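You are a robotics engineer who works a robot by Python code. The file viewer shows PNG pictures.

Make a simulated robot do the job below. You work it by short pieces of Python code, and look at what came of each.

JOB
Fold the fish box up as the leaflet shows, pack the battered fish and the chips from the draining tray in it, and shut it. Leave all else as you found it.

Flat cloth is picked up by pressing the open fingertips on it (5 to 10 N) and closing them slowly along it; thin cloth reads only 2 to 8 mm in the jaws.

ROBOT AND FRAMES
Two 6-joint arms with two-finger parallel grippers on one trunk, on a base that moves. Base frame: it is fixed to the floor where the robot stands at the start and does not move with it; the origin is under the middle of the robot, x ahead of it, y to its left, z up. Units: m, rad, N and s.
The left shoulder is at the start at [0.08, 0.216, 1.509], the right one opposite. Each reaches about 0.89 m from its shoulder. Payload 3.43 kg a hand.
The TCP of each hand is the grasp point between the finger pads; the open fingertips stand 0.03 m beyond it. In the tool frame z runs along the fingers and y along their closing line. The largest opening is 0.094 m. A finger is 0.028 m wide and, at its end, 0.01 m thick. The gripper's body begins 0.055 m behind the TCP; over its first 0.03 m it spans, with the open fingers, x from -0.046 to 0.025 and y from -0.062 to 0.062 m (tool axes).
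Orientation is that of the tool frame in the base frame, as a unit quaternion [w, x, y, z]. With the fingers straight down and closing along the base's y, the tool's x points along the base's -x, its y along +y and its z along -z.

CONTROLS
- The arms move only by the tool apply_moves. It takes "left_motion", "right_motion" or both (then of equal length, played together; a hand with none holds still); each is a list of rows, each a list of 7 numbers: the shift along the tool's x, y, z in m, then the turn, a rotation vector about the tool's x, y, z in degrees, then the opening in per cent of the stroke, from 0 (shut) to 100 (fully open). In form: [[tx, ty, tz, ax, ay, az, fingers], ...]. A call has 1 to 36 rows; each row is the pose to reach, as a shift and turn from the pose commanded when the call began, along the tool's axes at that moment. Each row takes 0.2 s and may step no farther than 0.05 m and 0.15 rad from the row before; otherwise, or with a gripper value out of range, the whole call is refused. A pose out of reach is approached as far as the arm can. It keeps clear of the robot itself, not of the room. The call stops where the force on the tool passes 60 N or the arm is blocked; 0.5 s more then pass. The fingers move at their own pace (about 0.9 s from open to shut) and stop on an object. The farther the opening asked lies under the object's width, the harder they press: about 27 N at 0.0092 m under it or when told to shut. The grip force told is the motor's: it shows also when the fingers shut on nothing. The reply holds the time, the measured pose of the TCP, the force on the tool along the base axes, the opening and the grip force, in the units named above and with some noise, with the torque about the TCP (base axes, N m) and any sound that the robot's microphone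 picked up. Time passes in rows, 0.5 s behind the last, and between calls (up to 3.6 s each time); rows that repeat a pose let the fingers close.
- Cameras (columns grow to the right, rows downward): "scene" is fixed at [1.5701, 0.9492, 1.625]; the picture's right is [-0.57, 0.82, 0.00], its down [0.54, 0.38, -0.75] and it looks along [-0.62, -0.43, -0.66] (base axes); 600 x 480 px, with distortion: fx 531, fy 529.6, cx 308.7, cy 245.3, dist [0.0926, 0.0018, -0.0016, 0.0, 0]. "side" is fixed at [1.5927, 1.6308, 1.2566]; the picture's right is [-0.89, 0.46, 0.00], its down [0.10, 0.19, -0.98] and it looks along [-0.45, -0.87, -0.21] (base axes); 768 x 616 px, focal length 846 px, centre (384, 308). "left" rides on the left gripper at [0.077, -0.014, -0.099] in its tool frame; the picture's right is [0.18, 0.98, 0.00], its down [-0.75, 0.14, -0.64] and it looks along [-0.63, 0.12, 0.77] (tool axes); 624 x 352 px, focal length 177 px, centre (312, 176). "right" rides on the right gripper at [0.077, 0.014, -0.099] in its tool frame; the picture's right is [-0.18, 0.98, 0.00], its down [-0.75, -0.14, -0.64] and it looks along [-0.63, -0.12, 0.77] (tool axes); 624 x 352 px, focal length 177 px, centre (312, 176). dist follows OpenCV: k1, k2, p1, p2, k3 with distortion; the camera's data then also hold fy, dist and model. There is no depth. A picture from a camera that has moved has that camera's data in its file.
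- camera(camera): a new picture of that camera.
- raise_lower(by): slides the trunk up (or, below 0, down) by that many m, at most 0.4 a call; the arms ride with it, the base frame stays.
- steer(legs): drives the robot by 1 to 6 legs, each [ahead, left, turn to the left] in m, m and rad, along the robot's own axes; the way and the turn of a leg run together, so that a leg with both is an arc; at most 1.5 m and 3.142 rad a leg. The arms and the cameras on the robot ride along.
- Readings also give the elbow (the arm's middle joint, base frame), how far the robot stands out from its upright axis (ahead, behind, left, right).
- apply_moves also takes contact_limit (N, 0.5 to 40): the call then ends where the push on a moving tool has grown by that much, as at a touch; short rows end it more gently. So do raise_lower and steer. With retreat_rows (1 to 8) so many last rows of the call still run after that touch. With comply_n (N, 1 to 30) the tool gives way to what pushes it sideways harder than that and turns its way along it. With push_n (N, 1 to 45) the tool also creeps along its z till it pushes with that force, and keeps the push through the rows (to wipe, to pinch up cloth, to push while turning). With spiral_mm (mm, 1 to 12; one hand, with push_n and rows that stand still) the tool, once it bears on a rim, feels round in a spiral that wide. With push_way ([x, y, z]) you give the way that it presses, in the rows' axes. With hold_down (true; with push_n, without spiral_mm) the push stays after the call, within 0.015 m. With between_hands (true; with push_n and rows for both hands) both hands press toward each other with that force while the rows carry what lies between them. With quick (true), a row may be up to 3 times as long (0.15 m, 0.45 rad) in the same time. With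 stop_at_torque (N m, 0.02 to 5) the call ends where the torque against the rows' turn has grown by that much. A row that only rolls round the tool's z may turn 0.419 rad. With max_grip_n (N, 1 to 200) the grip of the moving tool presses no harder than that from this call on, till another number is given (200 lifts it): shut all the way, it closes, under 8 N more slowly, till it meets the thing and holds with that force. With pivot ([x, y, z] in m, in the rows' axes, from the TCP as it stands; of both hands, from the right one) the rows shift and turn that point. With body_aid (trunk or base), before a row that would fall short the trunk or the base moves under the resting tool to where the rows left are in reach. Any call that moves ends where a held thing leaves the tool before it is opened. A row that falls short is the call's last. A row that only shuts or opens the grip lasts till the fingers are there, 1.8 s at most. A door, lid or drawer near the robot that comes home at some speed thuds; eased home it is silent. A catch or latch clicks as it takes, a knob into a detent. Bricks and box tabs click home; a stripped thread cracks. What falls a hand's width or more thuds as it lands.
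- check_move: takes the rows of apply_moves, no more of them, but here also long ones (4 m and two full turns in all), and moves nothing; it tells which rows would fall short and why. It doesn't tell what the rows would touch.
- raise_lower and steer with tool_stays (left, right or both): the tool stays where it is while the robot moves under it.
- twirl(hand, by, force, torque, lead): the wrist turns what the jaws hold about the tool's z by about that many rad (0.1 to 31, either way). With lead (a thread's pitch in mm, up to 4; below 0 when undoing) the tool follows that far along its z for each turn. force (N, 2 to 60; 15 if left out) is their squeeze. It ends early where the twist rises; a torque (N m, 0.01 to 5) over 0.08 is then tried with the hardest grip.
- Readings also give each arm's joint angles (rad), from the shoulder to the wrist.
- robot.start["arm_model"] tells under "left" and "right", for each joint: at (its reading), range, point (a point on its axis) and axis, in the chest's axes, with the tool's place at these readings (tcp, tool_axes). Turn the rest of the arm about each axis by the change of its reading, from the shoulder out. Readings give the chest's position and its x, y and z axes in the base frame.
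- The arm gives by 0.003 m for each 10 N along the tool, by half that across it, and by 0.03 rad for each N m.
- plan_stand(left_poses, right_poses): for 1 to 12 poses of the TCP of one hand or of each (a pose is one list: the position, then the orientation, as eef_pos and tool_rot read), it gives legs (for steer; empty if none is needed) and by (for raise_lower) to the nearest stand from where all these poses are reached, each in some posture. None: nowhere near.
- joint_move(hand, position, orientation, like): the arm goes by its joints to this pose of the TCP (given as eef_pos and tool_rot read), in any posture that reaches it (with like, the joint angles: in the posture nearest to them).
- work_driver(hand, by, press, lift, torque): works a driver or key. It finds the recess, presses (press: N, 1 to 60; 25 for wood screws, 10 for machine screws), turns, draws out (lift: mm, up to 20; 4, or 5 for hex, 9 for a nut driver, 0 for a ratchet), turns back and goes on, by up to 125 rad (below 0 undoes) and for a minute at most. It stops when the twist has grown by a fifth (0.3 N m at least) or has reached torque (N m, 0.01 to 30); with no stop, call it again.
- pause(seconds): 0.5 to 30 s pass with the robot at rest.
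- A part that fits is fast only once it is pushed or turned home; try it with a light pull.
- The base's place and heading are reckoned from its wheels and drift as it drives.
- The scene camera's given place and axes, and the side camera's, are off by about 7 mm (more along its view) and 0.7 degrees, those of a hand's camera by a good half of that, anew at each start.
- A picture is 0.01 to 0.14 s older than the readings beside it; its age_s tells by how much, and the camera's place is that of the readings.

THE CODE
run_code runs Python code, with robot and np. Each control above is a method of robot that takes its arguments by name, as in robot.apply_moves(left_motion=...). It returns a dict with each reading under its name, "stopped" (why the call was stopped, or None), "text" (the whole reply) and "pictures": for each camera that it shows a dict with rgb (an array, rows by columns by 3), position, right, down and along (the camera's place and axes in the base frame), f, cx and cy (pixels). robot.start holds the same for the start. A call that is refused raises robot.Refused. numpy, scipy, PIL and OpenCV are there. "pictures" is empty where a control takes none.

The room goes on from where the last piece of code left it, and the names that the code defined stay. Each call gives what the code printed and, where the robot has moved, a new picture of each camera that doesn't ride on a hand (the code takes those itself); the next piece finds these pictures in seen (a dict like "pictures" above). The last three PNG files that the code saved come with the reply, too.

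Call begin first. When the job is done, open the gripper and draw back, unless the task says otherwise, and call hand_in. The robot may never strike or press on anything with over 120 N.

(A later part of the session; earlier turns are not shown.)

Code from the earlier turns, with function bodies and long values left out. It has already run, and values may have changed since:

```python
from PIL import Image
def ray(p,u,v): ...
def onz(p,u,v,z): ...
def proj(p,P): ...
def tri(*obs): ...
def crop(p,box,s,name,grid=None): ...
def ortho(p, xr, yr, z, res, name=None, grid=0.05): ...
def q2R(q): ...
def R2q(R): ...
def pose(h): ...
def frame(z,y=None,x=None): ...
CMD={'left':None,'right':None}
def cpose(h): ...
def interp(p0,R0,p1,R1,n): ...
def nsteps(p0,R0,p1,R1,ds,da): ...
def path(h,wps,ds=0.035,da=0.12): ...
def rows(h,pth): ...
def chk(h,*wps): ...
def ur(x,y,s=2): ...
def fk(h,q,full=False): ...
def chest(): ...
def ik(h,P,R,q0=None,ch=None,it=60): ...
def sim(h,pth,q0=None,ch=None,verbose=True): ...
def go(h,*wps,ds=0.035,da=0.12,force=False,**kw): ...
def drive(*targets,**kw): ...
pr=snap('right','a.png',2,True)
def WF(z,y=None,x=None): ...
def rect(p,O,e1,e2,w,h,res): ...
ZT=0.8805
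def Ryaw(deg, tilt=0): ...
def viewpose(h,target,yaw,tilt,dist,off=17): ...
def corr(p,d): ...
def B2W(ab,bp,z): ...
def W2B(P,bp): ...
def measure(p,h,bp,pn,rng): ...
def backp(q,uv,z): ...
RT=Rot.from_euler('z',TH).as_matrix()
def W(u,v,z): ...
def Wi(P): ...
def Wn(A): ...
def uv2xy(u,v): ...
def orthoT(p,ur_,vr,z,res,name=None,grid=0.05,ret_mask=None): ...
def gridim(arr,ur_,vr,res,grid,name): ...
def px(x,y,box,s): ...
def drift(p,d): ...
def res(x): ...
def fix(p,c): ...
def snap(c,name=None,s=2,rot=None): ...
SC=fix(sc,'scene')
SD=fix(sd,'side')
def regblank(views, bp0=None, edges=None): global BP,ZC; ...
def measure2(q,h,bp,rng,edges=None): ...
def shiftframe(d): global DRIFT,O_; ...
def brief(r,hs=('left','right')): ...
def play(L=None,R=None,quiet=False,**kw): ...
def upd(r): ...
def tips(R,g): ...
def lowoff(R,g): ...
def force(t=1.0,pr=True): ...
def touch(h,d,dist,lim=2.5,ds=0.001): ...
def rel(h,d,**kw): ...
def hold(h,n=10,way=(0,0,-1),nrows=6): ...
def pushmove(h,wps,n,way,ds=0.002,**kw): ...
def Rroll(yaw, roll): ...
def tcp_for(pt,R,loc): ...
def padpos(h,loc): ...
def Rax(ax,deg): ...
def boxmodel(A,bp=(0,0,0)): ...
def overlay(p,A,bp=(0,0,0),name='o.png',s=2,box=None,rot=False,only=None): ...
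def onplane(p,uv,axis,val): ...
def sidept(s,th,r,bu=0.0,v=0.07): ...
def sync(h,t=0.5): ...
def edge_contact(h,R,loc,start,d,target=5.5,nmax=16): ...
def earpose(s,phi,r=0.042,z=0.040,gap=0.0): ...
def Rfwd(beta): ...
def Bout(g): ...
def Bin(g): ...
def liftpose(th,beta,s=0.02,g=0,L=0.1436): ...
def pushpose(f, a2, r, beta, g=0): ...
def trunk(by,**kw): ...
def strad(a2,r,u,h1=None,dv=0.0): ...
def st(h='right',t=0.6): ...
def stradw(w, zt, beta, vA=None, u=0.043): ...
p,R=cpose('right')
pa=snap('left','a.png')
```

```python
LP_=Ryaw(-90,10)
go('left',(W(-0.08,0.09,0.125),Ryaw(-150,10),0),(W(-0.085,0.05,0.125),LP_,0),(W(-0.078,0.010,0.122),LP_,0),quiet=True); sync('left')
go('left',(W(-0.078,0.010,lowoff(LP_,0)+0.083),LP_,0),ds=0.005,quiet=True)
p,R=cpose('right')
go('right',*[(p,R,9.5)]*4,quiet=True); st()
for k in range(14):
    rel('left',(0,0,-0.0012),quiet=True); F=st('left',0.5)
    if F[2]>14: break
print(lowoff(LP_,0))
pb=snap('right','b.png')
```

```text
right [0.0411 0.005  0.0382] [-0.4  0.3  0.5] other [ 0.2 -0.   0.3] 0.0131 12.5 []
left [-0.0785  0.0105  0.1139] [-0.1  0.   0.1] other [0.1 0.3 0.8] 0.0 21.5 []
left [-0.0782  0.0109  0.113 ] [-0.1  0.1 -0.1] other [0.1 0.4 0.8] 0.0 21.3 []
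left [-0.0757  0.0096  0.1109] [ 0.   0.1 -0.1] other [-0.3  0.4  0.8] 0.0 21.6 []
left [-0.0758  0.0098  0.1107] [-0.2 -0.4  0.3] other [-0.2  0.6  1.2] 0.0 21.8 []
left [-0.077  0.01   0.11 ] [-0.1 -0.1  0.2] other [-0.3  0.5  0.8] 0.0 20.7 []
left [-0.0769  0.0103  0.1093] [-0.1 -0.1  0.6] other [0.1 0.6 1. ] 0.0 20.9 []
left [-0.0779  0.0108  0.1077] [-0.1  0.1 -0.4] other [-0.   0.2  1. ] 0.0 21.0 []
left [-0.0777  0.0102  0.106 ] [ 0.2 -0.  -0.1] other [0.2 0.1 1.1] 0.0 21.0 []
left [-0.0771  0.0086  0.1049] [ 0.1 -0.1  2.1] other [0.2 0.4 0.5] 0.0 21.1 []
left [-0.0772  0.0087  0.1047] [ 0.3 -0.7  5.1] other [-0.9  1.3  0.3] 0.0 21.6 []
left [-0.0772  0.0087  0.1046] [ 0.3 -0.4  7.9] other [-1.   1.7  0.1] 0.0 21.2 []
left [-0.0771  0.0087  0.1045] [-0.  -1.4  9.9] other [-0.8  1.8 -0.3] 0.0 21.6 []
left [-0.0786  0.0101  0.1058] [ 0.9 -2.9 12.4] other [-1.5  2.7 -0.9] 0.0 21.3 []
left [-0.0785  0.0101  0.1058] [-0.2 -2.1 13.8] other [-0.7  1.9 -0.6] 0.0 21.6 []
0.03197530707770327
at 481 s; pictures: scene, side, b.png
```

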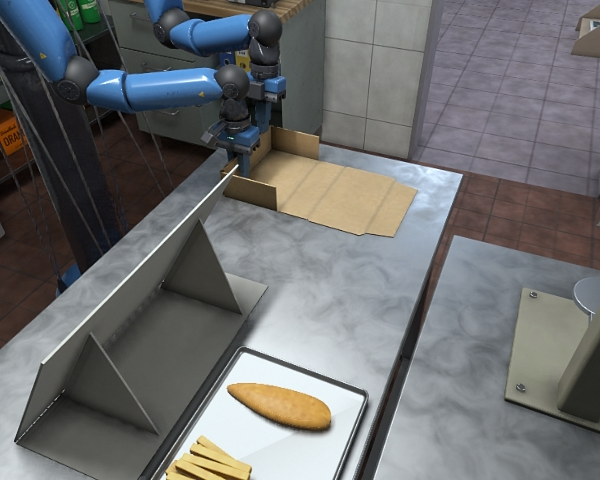

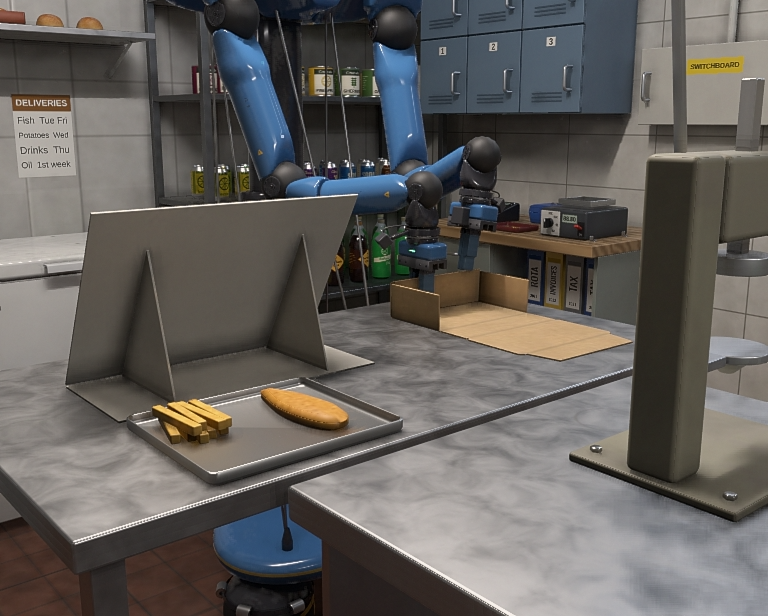

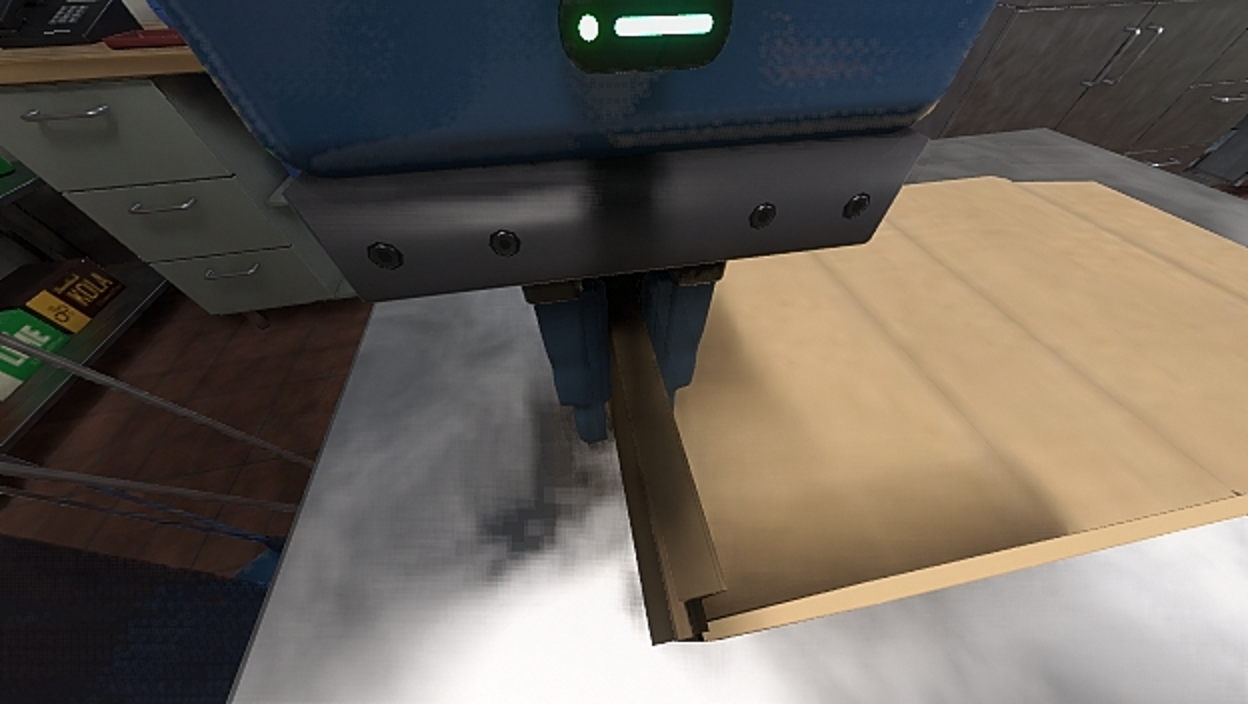

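```python
p=dict(pb); p['rgb']=np.clip(pb['rgb'].astype(float)*1.7,0,255).astype(np.uint8)
orthoT(p,(0.04,0.135),(-0.02,0.04),0.073,0.00008,'a.png',0.005)
print(Wi(pb['position']),RT.T@pose('right')[1])
crop(p,(245,15,345,215),6,'b.png'); Image.open('b.png').rotate(180).save('b.png')
```

```text
[ 0.117  -0.0078  0.1347] [[ 1.     -0.0015 -0.0008]
 [-0.0015 -0.9999 -0.01  ]
 [-0.0008  0.01   -1.    ]]
at 481 s; pictures: a.png, b.png
```

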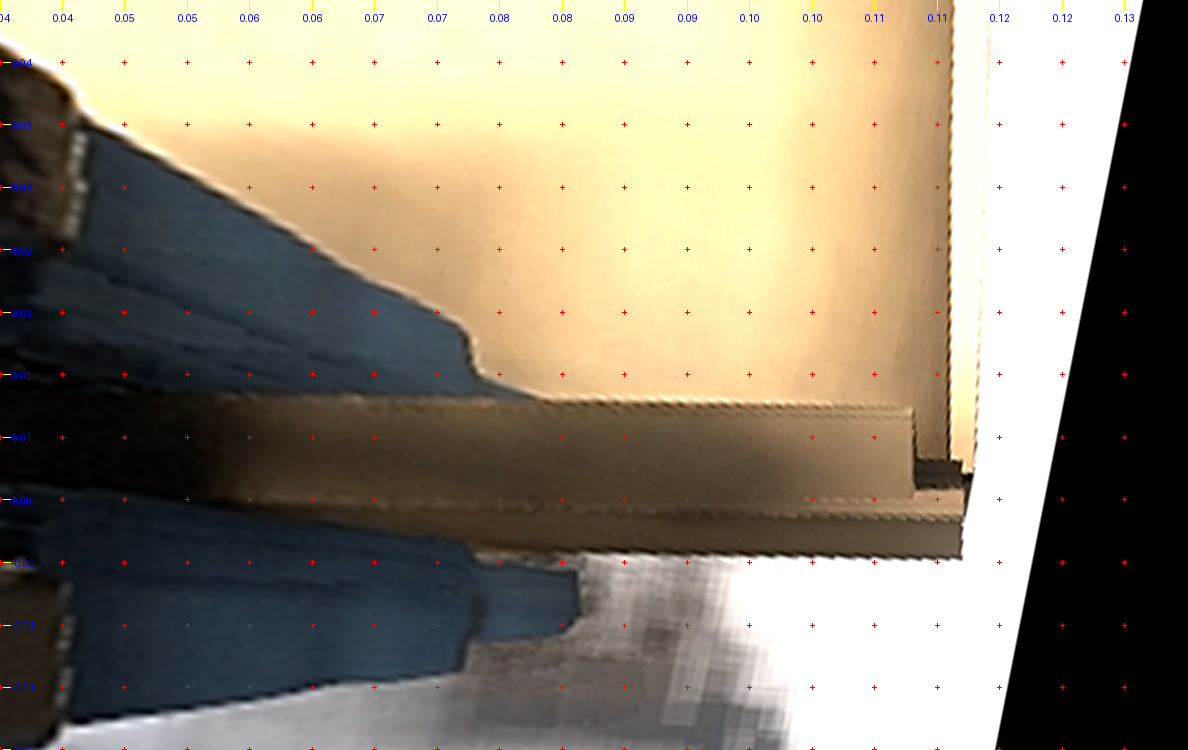

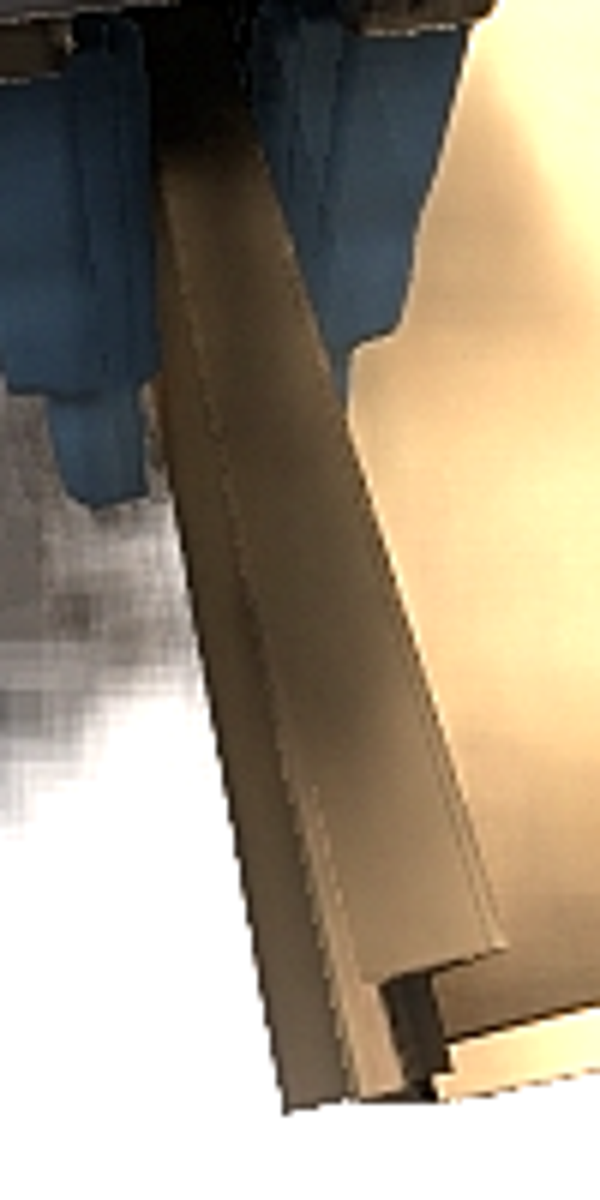

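```python
p,R=cpose('right')
for g in (13,17,22,30):
    go('right',*[(p,R,g)]*4,quiet=True); st()
pb=snap('right','b.png')
p=dict(pb); p['rgb']=np.clip(pb['rgb'].astype(float)*1.7,0,255).astype(np.uint8)
orthoT(p,(0.04,0.135),(-0.02,0.04),0.073,0.00008,'a.png',0.01)
st('left')
```

```text
right [0.0403 0.0039 0.0389] [ 1.   0.4 -3.4] other [-1.3 -1.6 13.8] 0.0138 4.5 []
** ['heard: click, click']
right [0.041  0.0044 0.0392] [-0.4 -0.2  0.1] other [-0.2 -0.7 12.6] 0.0161 0.1 []
right [0.0405 0.0046 0.0382] [ 0. -0.  0.] other [-0.1 -0.8 12.6] 0.0201 0.1 []
right [0.0402 0.0047 0.0385] [-0.   0.2 -0. ] other [-0.4 -0.8 12.7] 0.0281 0.0 []
left [-0.0772  0.0094  0.1032] [-0.1 -0.6 12.8] other [-0.   0.3 -0.5] 0.0 21.2 []
at 489 s; pictures: scene, side, b.png, a.png
```

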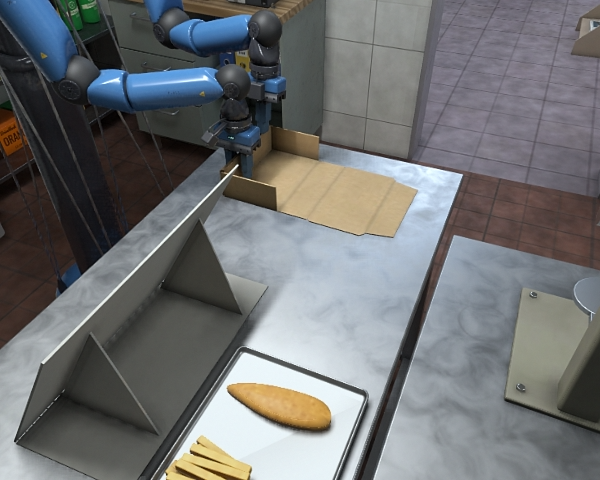

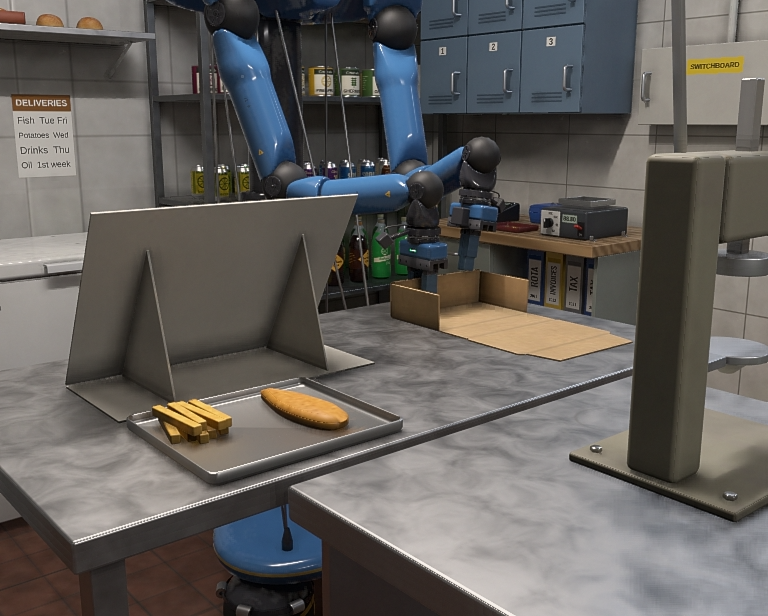

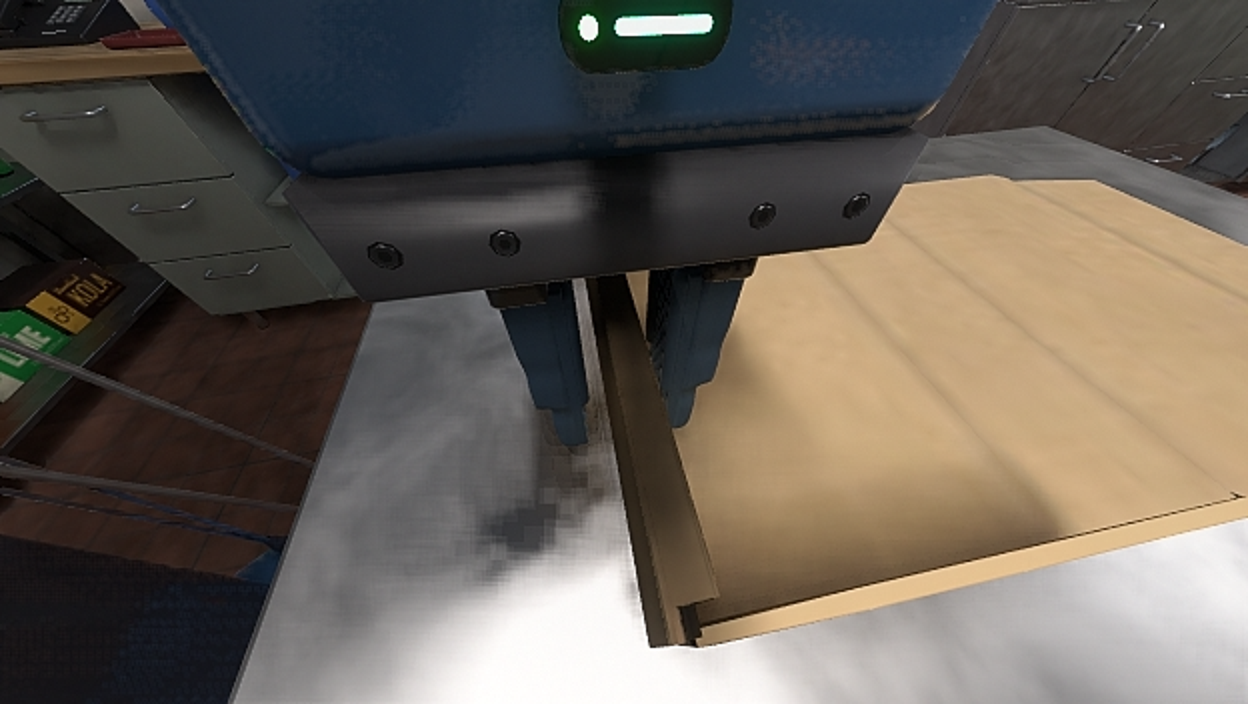

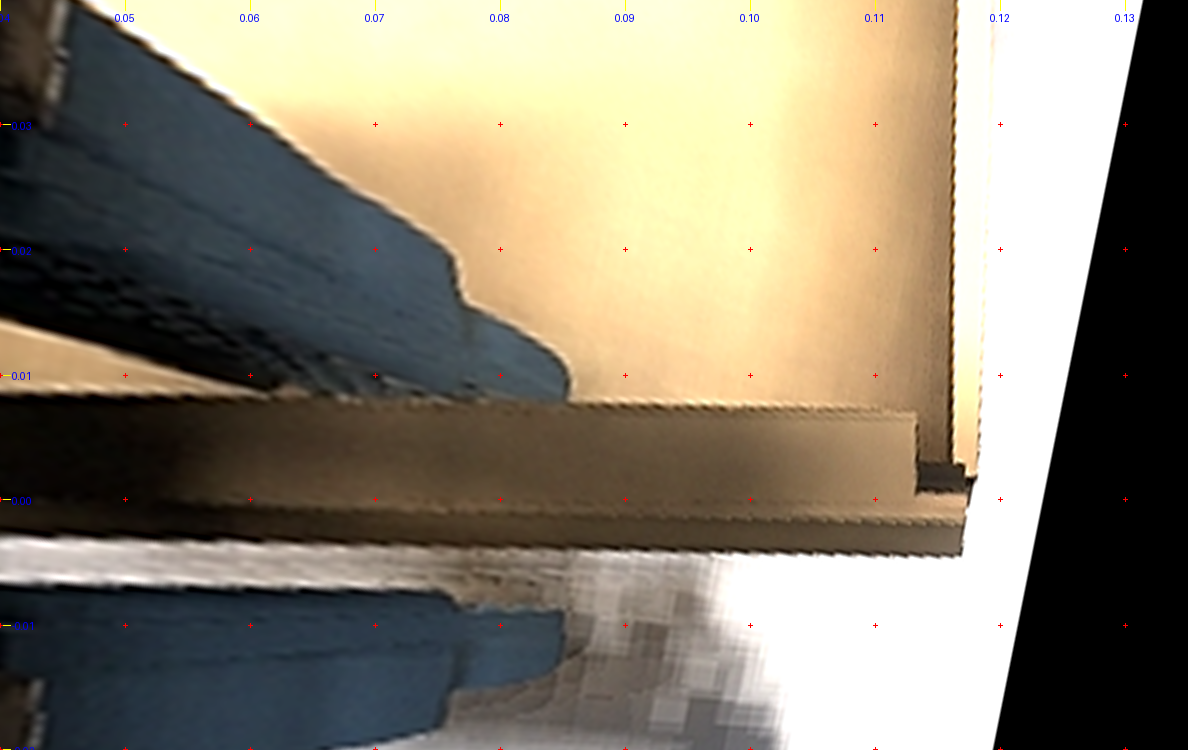

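```python
upd(robot.pause(seconds=10))
rel('right',(0,0,0.085),ds=0.01,quiet=True)
CMD['left']=None; rel('left',(0,0,0.02),ds=0.004,quiet=True); st('left')
L=path('left',[(W(-0.16,0.0,0.135),Ryaw(-20,10),100)]);R=path('right',[(W(0.14,0.0,0.135),Ryaw(20,10),100)])
if sim('left',L) and sim('right',R): play(L,R,quiet=True)
sync('left');sync('right')
pa=snap('left');pb=snap('right')
A={'sR':90,'sL':90,'eL':90,'eR':90,'f':90,'sp':90,'i':90}
bp=np.array([0.0,0.001,-0.012])
overlay(pa,A,bp,'a.png',rot=True);overlay(pb,A,bp,'b.png',rot=True)
```

```text
left [-0.0772  0.0112  0.1169] [-0.4  0.4 -0.1] other [ 0.1  0.1 -0.3] 0.0 20.8 []
left sim worst 0.0 margins [1.65 1.21 0.59 2.69 0.1  1.83] bad [] 0 of 11 q [-0.1   0.06  0.    1.98  0.04 -1.87 -0.23]
right sim worst 0.0 margins [1.47 1.23 0.61 2.82 0.05 1.94] bad [] 0 of 11 q [-0.19  0.08  0.    1.96  0.03 -1.86 -0.15]
at 507 s; pictures: scene, side, a.png, b.png
```

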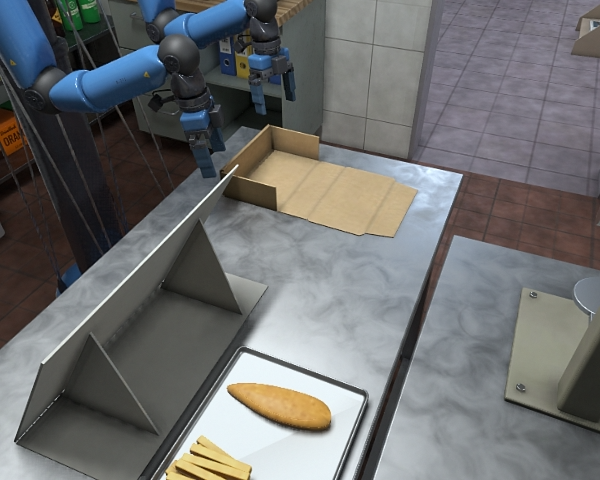

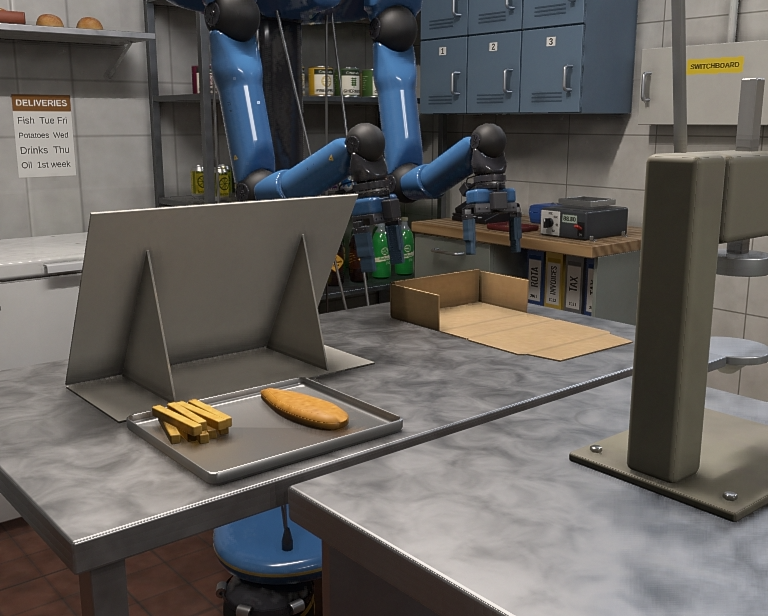

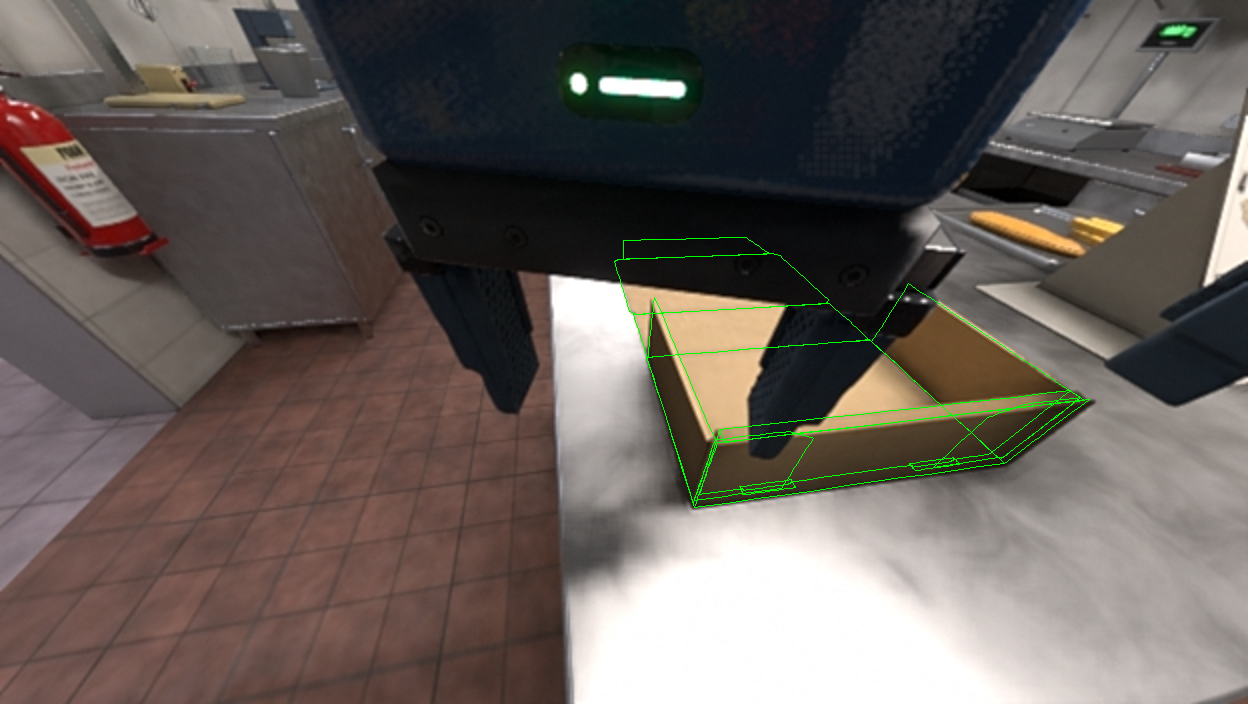

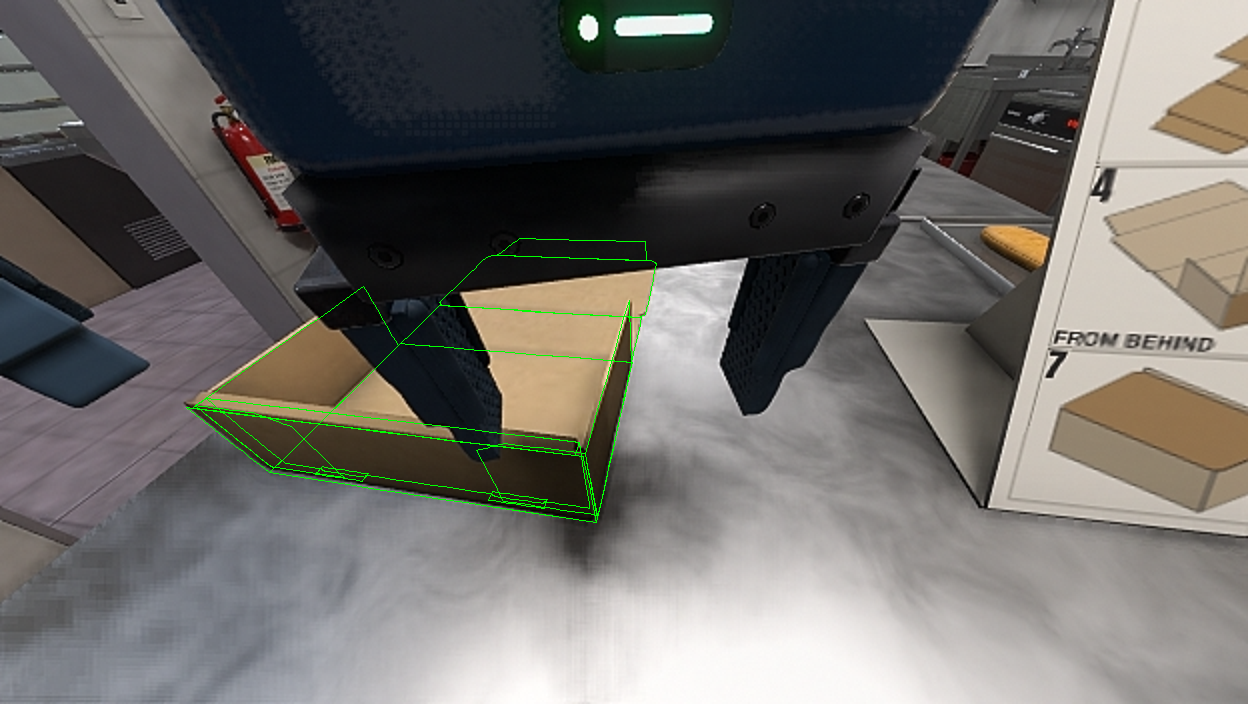

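```python
print('table rear right',Wi(onz(SD,73,542,ZT)))
q=fix(pr,'right'); print('table front right',Wi(onz(q,*ur(1000,317),ZT)),'leg',Wi(onz(q,*ur(741,521),0)),'left leg',Wi(onz(q,*ur(378,598),0)))
print('counter foot',Wi(onz(q,*ur(990,436),0)),'counter bottom edge',Wi(onz(q,*ur(1008,428),0.06)),Wi(onz(q,*ur(915,350),0.06)))
print('counter top edge',Wi(onz(q,*ur(1247,205),0.89)),Wi(onz(q,*ur(945,95),0.89)))
print('peeler feet',Wi(onz(q,*ur(1095,517),0)),Wi(onz(q,*ur(1220,642),0)))
for a,b in (((243,347),(303,378)),((368,395),(401,420))): print('tray corner',Wi(tri((SC,*a),(SD,*b))[0]))
print('tray far corners',Wi(onz(SD,213,478,ZT+0.018)),Wi(onz(SD,128,417,ZT+0.018)))
print('fish ends',Wi(tri((SC,227,389),(SD,261,393))[0]),Wi(tri((SC,330,420),(SD,348,421))[0]))
crop(SD,(110,360,410,490),4,'a.png',20)
crop(SC,(140,340,380,480),5,'b.png',20)
```

```text
table rear right [ 0.9173  0.5071 -0.    ]
table front right [ 0.9164 -0.113  -0.    ] leg [ 0.879  -0.0755 -0.8805] left leg [-0.145  -0.0727 -0.8805]
counter foot [ 1.8423  0.0205 -0.8805] counter bottom edge [ 1.8545  0.0172 -0.8205] [ 1.7925  0.3799 -0.8205]
counter top edge [1.4326 0.0049 0.0095] [1.4143 0.5403 0.0095]
peeler feet [ 1.9278 -0.2661 -0.8805] [ 1.9318 -0.5627 -0.8805]
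tray corner [0.4951 0.2559 0.0124]
tray corner [0.4993 0.4771 0.0128]
tray far corners [0.77   0.4977 0.018 ] [0.7637 0.2706 0.018 ]
fish ends [0.5748 0.2712 0.0101] [0.558  0.44   0.0126]
at 507 s; pictures: a.png, b.png
```

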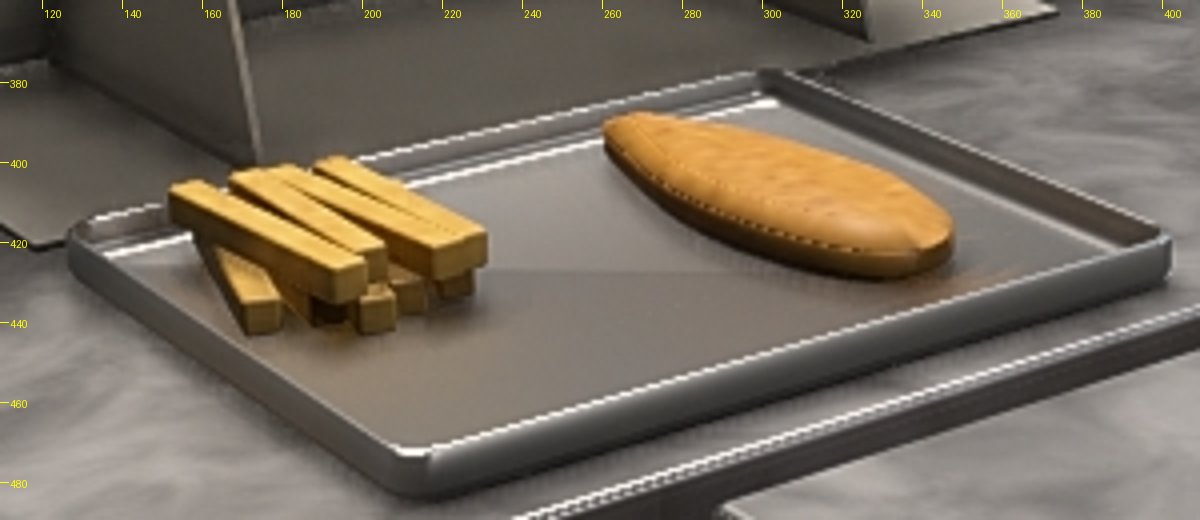

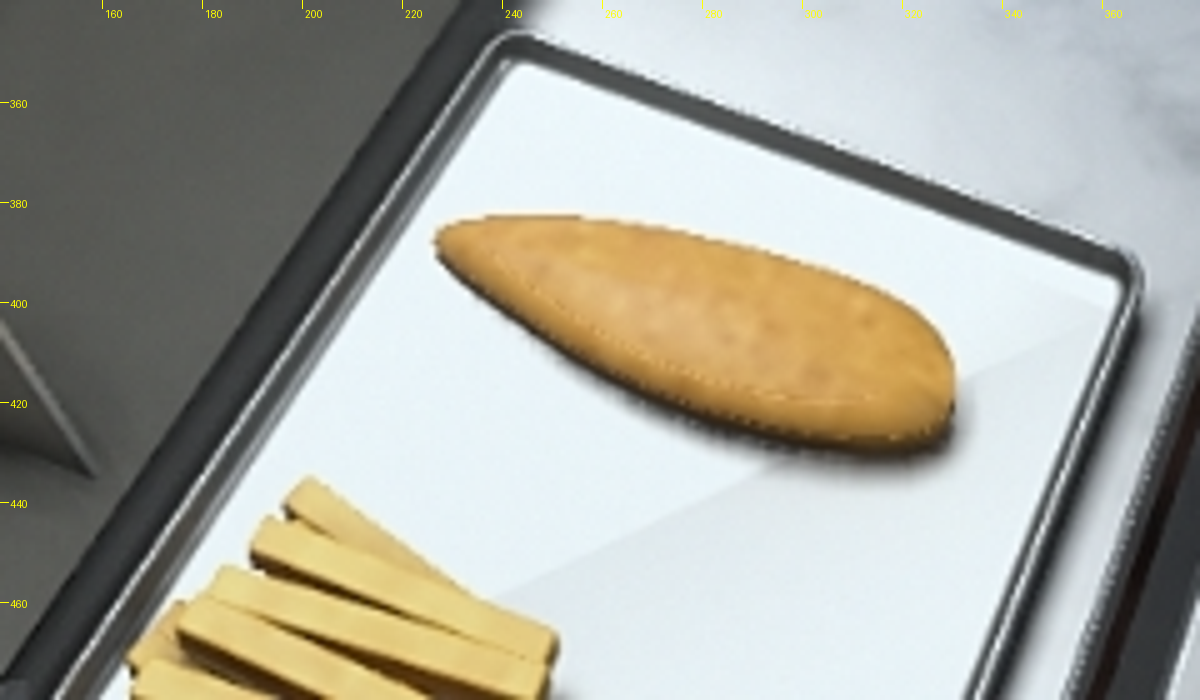

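```python
go('left',(W(-0.33,-0.12,0.12),Ryaw(-40,15),60),quiet=True)
RG=Ryaw(-90-0.7)
go('right',(W(0.05,0.004,0.125),Ryaw(-45),40),(W(0.0,0.005,0.12),RG,40),quiet=True); sync('right')
go('right',(W(0.0,0.005,0.046),RG,40),ds=0.012,quiet=True); st()
p,R=cpose('right')
go('right',*[(p,R,0)]*7,max_grip_n=18,quiet=True); st()
pb=snap('right','b.png')
p0_,R0_=cpose('right')
wps=[(p0_+[0,0,0.0012],R0_)]
for k in range(1,21):
    f=k/20
    wps.append((W(0.160*f,0.005+0.035*f,0.0472),Ryaw(-90.7*(1-f))))
sim('right',path('right',wps))
```

```text
right [0.0013 0.0041 0.0437] [ 0.1  0.1 -0.2] other [-0.2 -0.1  0.3] 0.0382 0.1 []
right [0.0011 0.0041 0.0446] [-0.   0.2  0.1] other [-0.1 -0.1  0. ] 0.0135 16.2 []
right sim worst 0.0001 margins [1.35 1.37 1.07 2.86 0.29 0.91] bad [] 0 of 21 q [-0.15  0.23  0.    1.49  0.   -1.72  0.14]
at 519 s; pictures: scene, side, b.png
```

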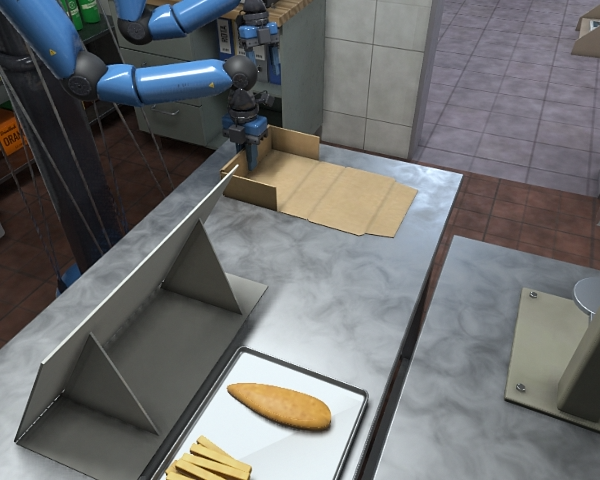

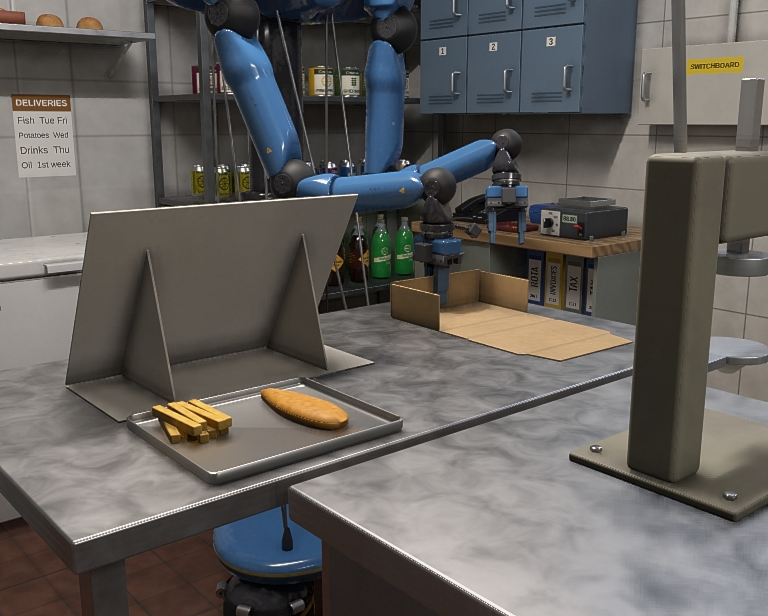

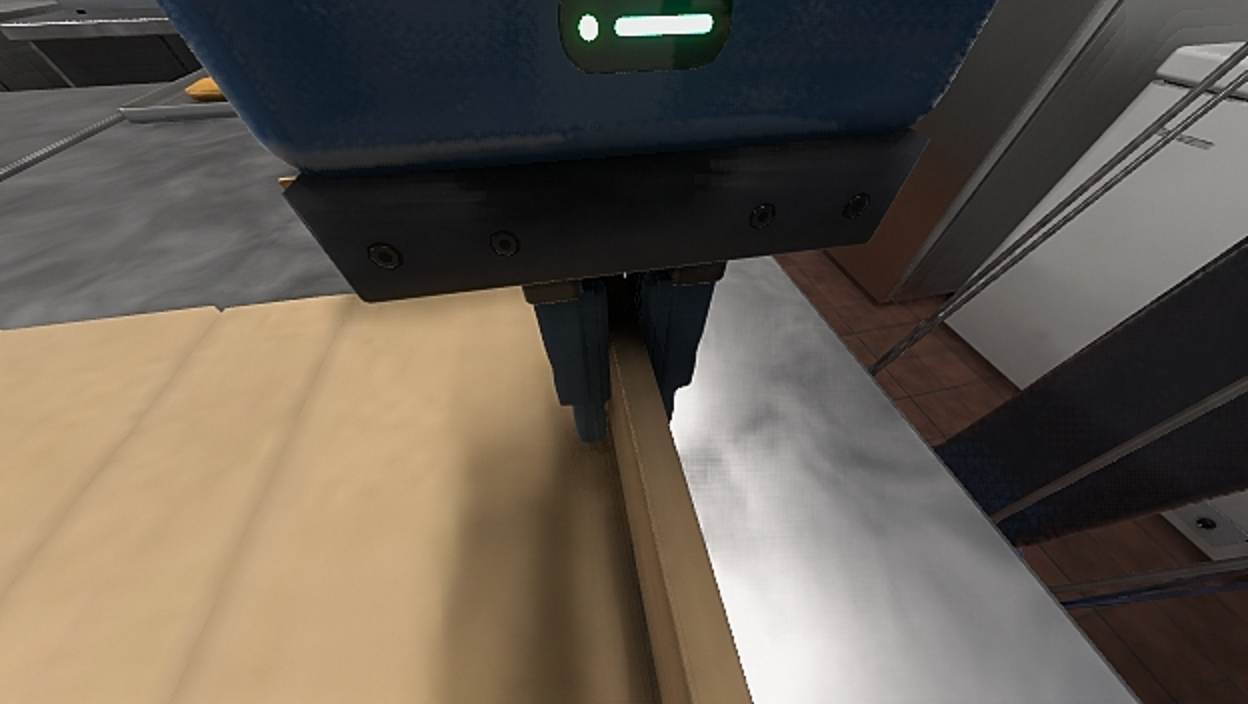

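```python
go('right',*wps,ds=0.006,da=0.05,quiet=True); st()
rel('right',(0,0,-0.001),quiet=True); st()
p,R=cpose('right'); go('right',*[(p,R,40)]*5,quiet=True)
rel('right',(0,0,0.08),ds=0.015,quiet=True)
go('right',(W(0.10,0.0,0.135),Ryaw(0,10),100),quiet=True)
go('left',(W(-0.16,0.0,0.135),Ryaw(0,10),100),quiet=True); sync('left'); sync('right')
pa=snap('left');pb=snap('right')
bp=np.array([0.1645,0.04,np.pi/2])
overlay(pa,A,bp,'a.png',rot=True);overlay(pb,A,bp,'b.png',rot=True)
```

```text
right [0.1608 0.0401 0.0463] [-0.1  0.3 -0.7] other [ 0.3 -0.  -0.3] 0.0134 15.5 []
right [0.1609 0.0403 0.0455] [-0.6 -0.8  2.8] other [ 0.3 -0.1 -0.3] 0.0134 14.9 []
at 537 s; pictures: scene, side, a.png, b.png
```

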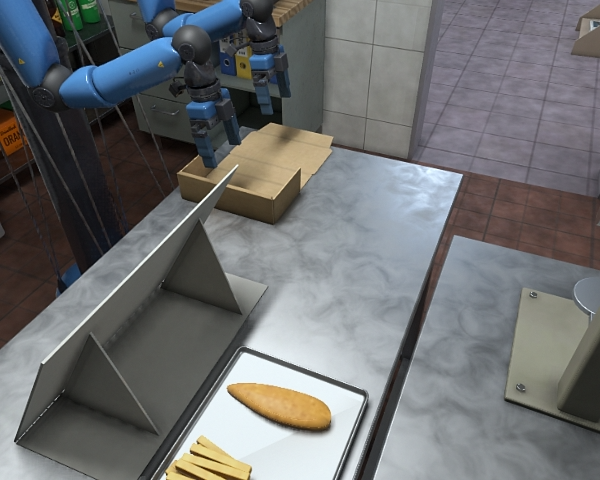

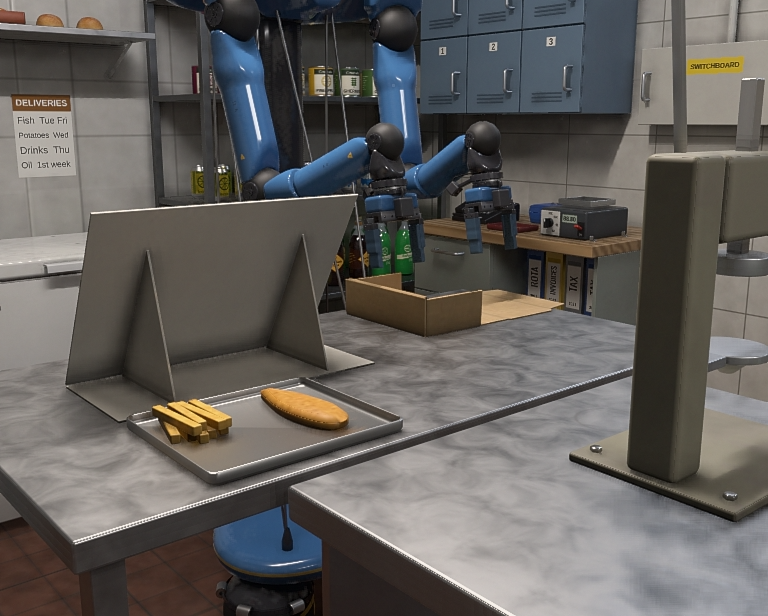

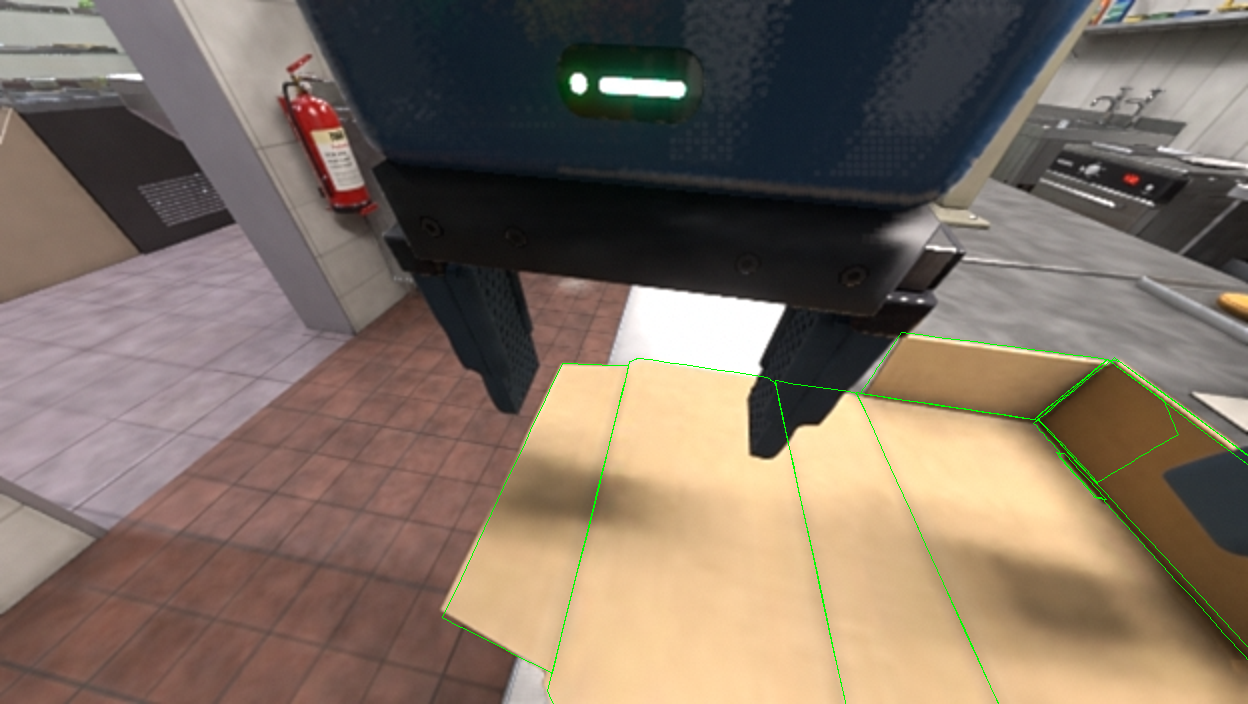

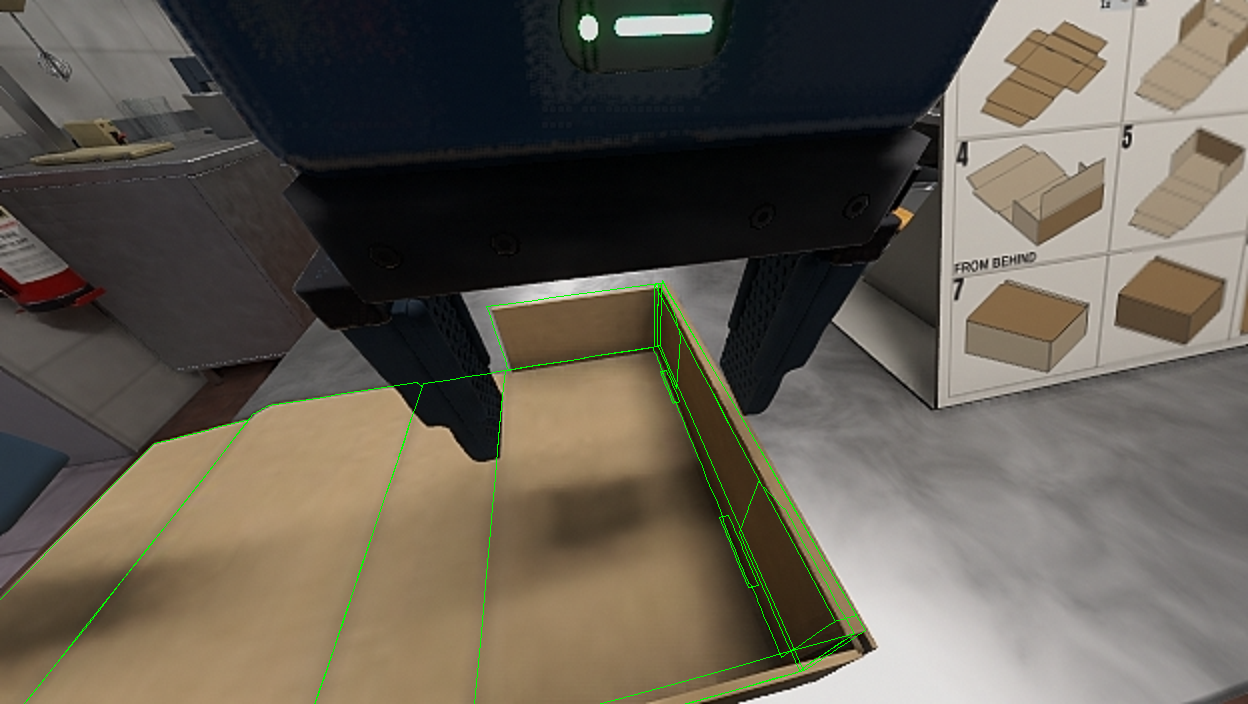

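```python
VB=0.04
def cornerpose(C,m,beta,g=60,v=None,yaw=-90):
    # the fingers' leading rounded corner touches point C=(u,z) of a face with outward normal m
    R=Ryaw(yaw,beta); c=np.array(C)+0.004*np.array(m)
    return (W(c[0],VB if v is None else v,c[1])-R@np.array([-0.010,0,0.026]),R,g)
def wedgepose(E,beta,s=0.015,g=60):
    R=Ryaw(-90,beta); return (W(E[0],VB,E[1])-R@np.array([-0.014,0,0.03-s]),R,g)
def dm(th):
    t=np.radians(th); return np.array([-np.cos(t),np.sin(t)]),np.array([-np.sin(t),-np.cos(t)])
HT=np.array([bp[0]-0.345,0.0012])
def tuckw(th): d,m=dm(th); return wedgepose(HT+0.06*d+0.003*m,35)
def tuckc(th,beta,r=0.046): d,m=dm(th); return cornerpose(HT+r*d+0.003*m,m,beta)
RH=Ryaw(90,30)
P,R,g=tuckw(-6)
go('left',(W(-0.30,0.03,0.11),Ryaw(-70,25),60),(P+RT@np.array([-0.025,0,0.06]),R),(P+RT@np.array([-0.025,0,0]),R),quiet=True)
go('right',(W(0.0,0.04,0.13),Ryaw(70,15),90),(W(-0.095,VB,0.11),RH,90),quiet=True); sync('right')
go('right',(W(-0.098,VB,lowoff(RH,90)+0.007),RH,90),ds=0.015,quiet=True)
touch('right',(0,0,-1),0.012,3.5); hold('right',22)
sync('left'); go('left',(P,R),ds=0.005,quiet=True); F0=st('left',1.5)
go('left',*[tuckw(t) for t in range(0,51,5)],quiet=True); st('left')
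go('left',*[tuckc(t,35-(t-55)/3) for t in range(55,116,5)],quiet=True)
for t in (1,2,4,8,15,30,30): st('left',t)
pa=snap('left','a.png');pb=snap('right')
overlay(pb,{**A,'t':115},bp,'b.png',rot=True)
```

```text
right touch True [-0.0995  0.0385  0.0349] [ 0.12 -0.1   1.  ]
t=550.1
 right: p=[-0.0993  0.038   0.0351] z=[-0.509  0.001 -0.861] y=[ 0.    -1.    -0.002] F=[ 0.96 -0.97 17.81] w=0.0847 gf=0.4
left [-0.2607  0.0423 -0.0035] [ 0.1  0.2 -0.2] other [ 1.1 -1.6 20.7] 0.0565 0.1 []
left [-0.2429  0.0413  0.0494] [-3.  -0.9 -1.2] other [ 1.7 -1.9 20.9] 0.0565 0.5 []
left [-0.1847  0.0411  0.0682] [-2.8  0.1  1.2] other [ 1.5 -1.4 20.7] 0.0565 0.0 []
left [-0.1846  0.0406  0.068 ] [-2.4  0.2  1.1] other [ 1.4 -1.2 20.8] 0.0565 0.1 []
left [-0.1845  0.0406  0.068 ] [-2.1  0.1  0.8] other [ 1.1 -1.4 20.6] 0.0565 0.1 []
left [-0.1845  0.0406  0.068 ] [-2.  -0.   0.9] other [ 1.3 -1.3 20.5] 0.0565 0.0 []
left [-0.1845  0.0406  0.068 ] [-1.8  0.   0.9] other [ 1.3 -1.2 20.6] 0.0565 0.1 []
left [-0.1845  0.0406  0.0679] [-1.8 -0.   0.8] other [ 1.2 -1.1 20.5] 0.0565 0.1 []
left [-0.1844  0.0406  0.0679] [-1.7  0.   0.8] other [ 1.2 -1.  20.5] 0.0565 0.1 []
at 651 s; pictures: scene, side, a.png, b.png
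```

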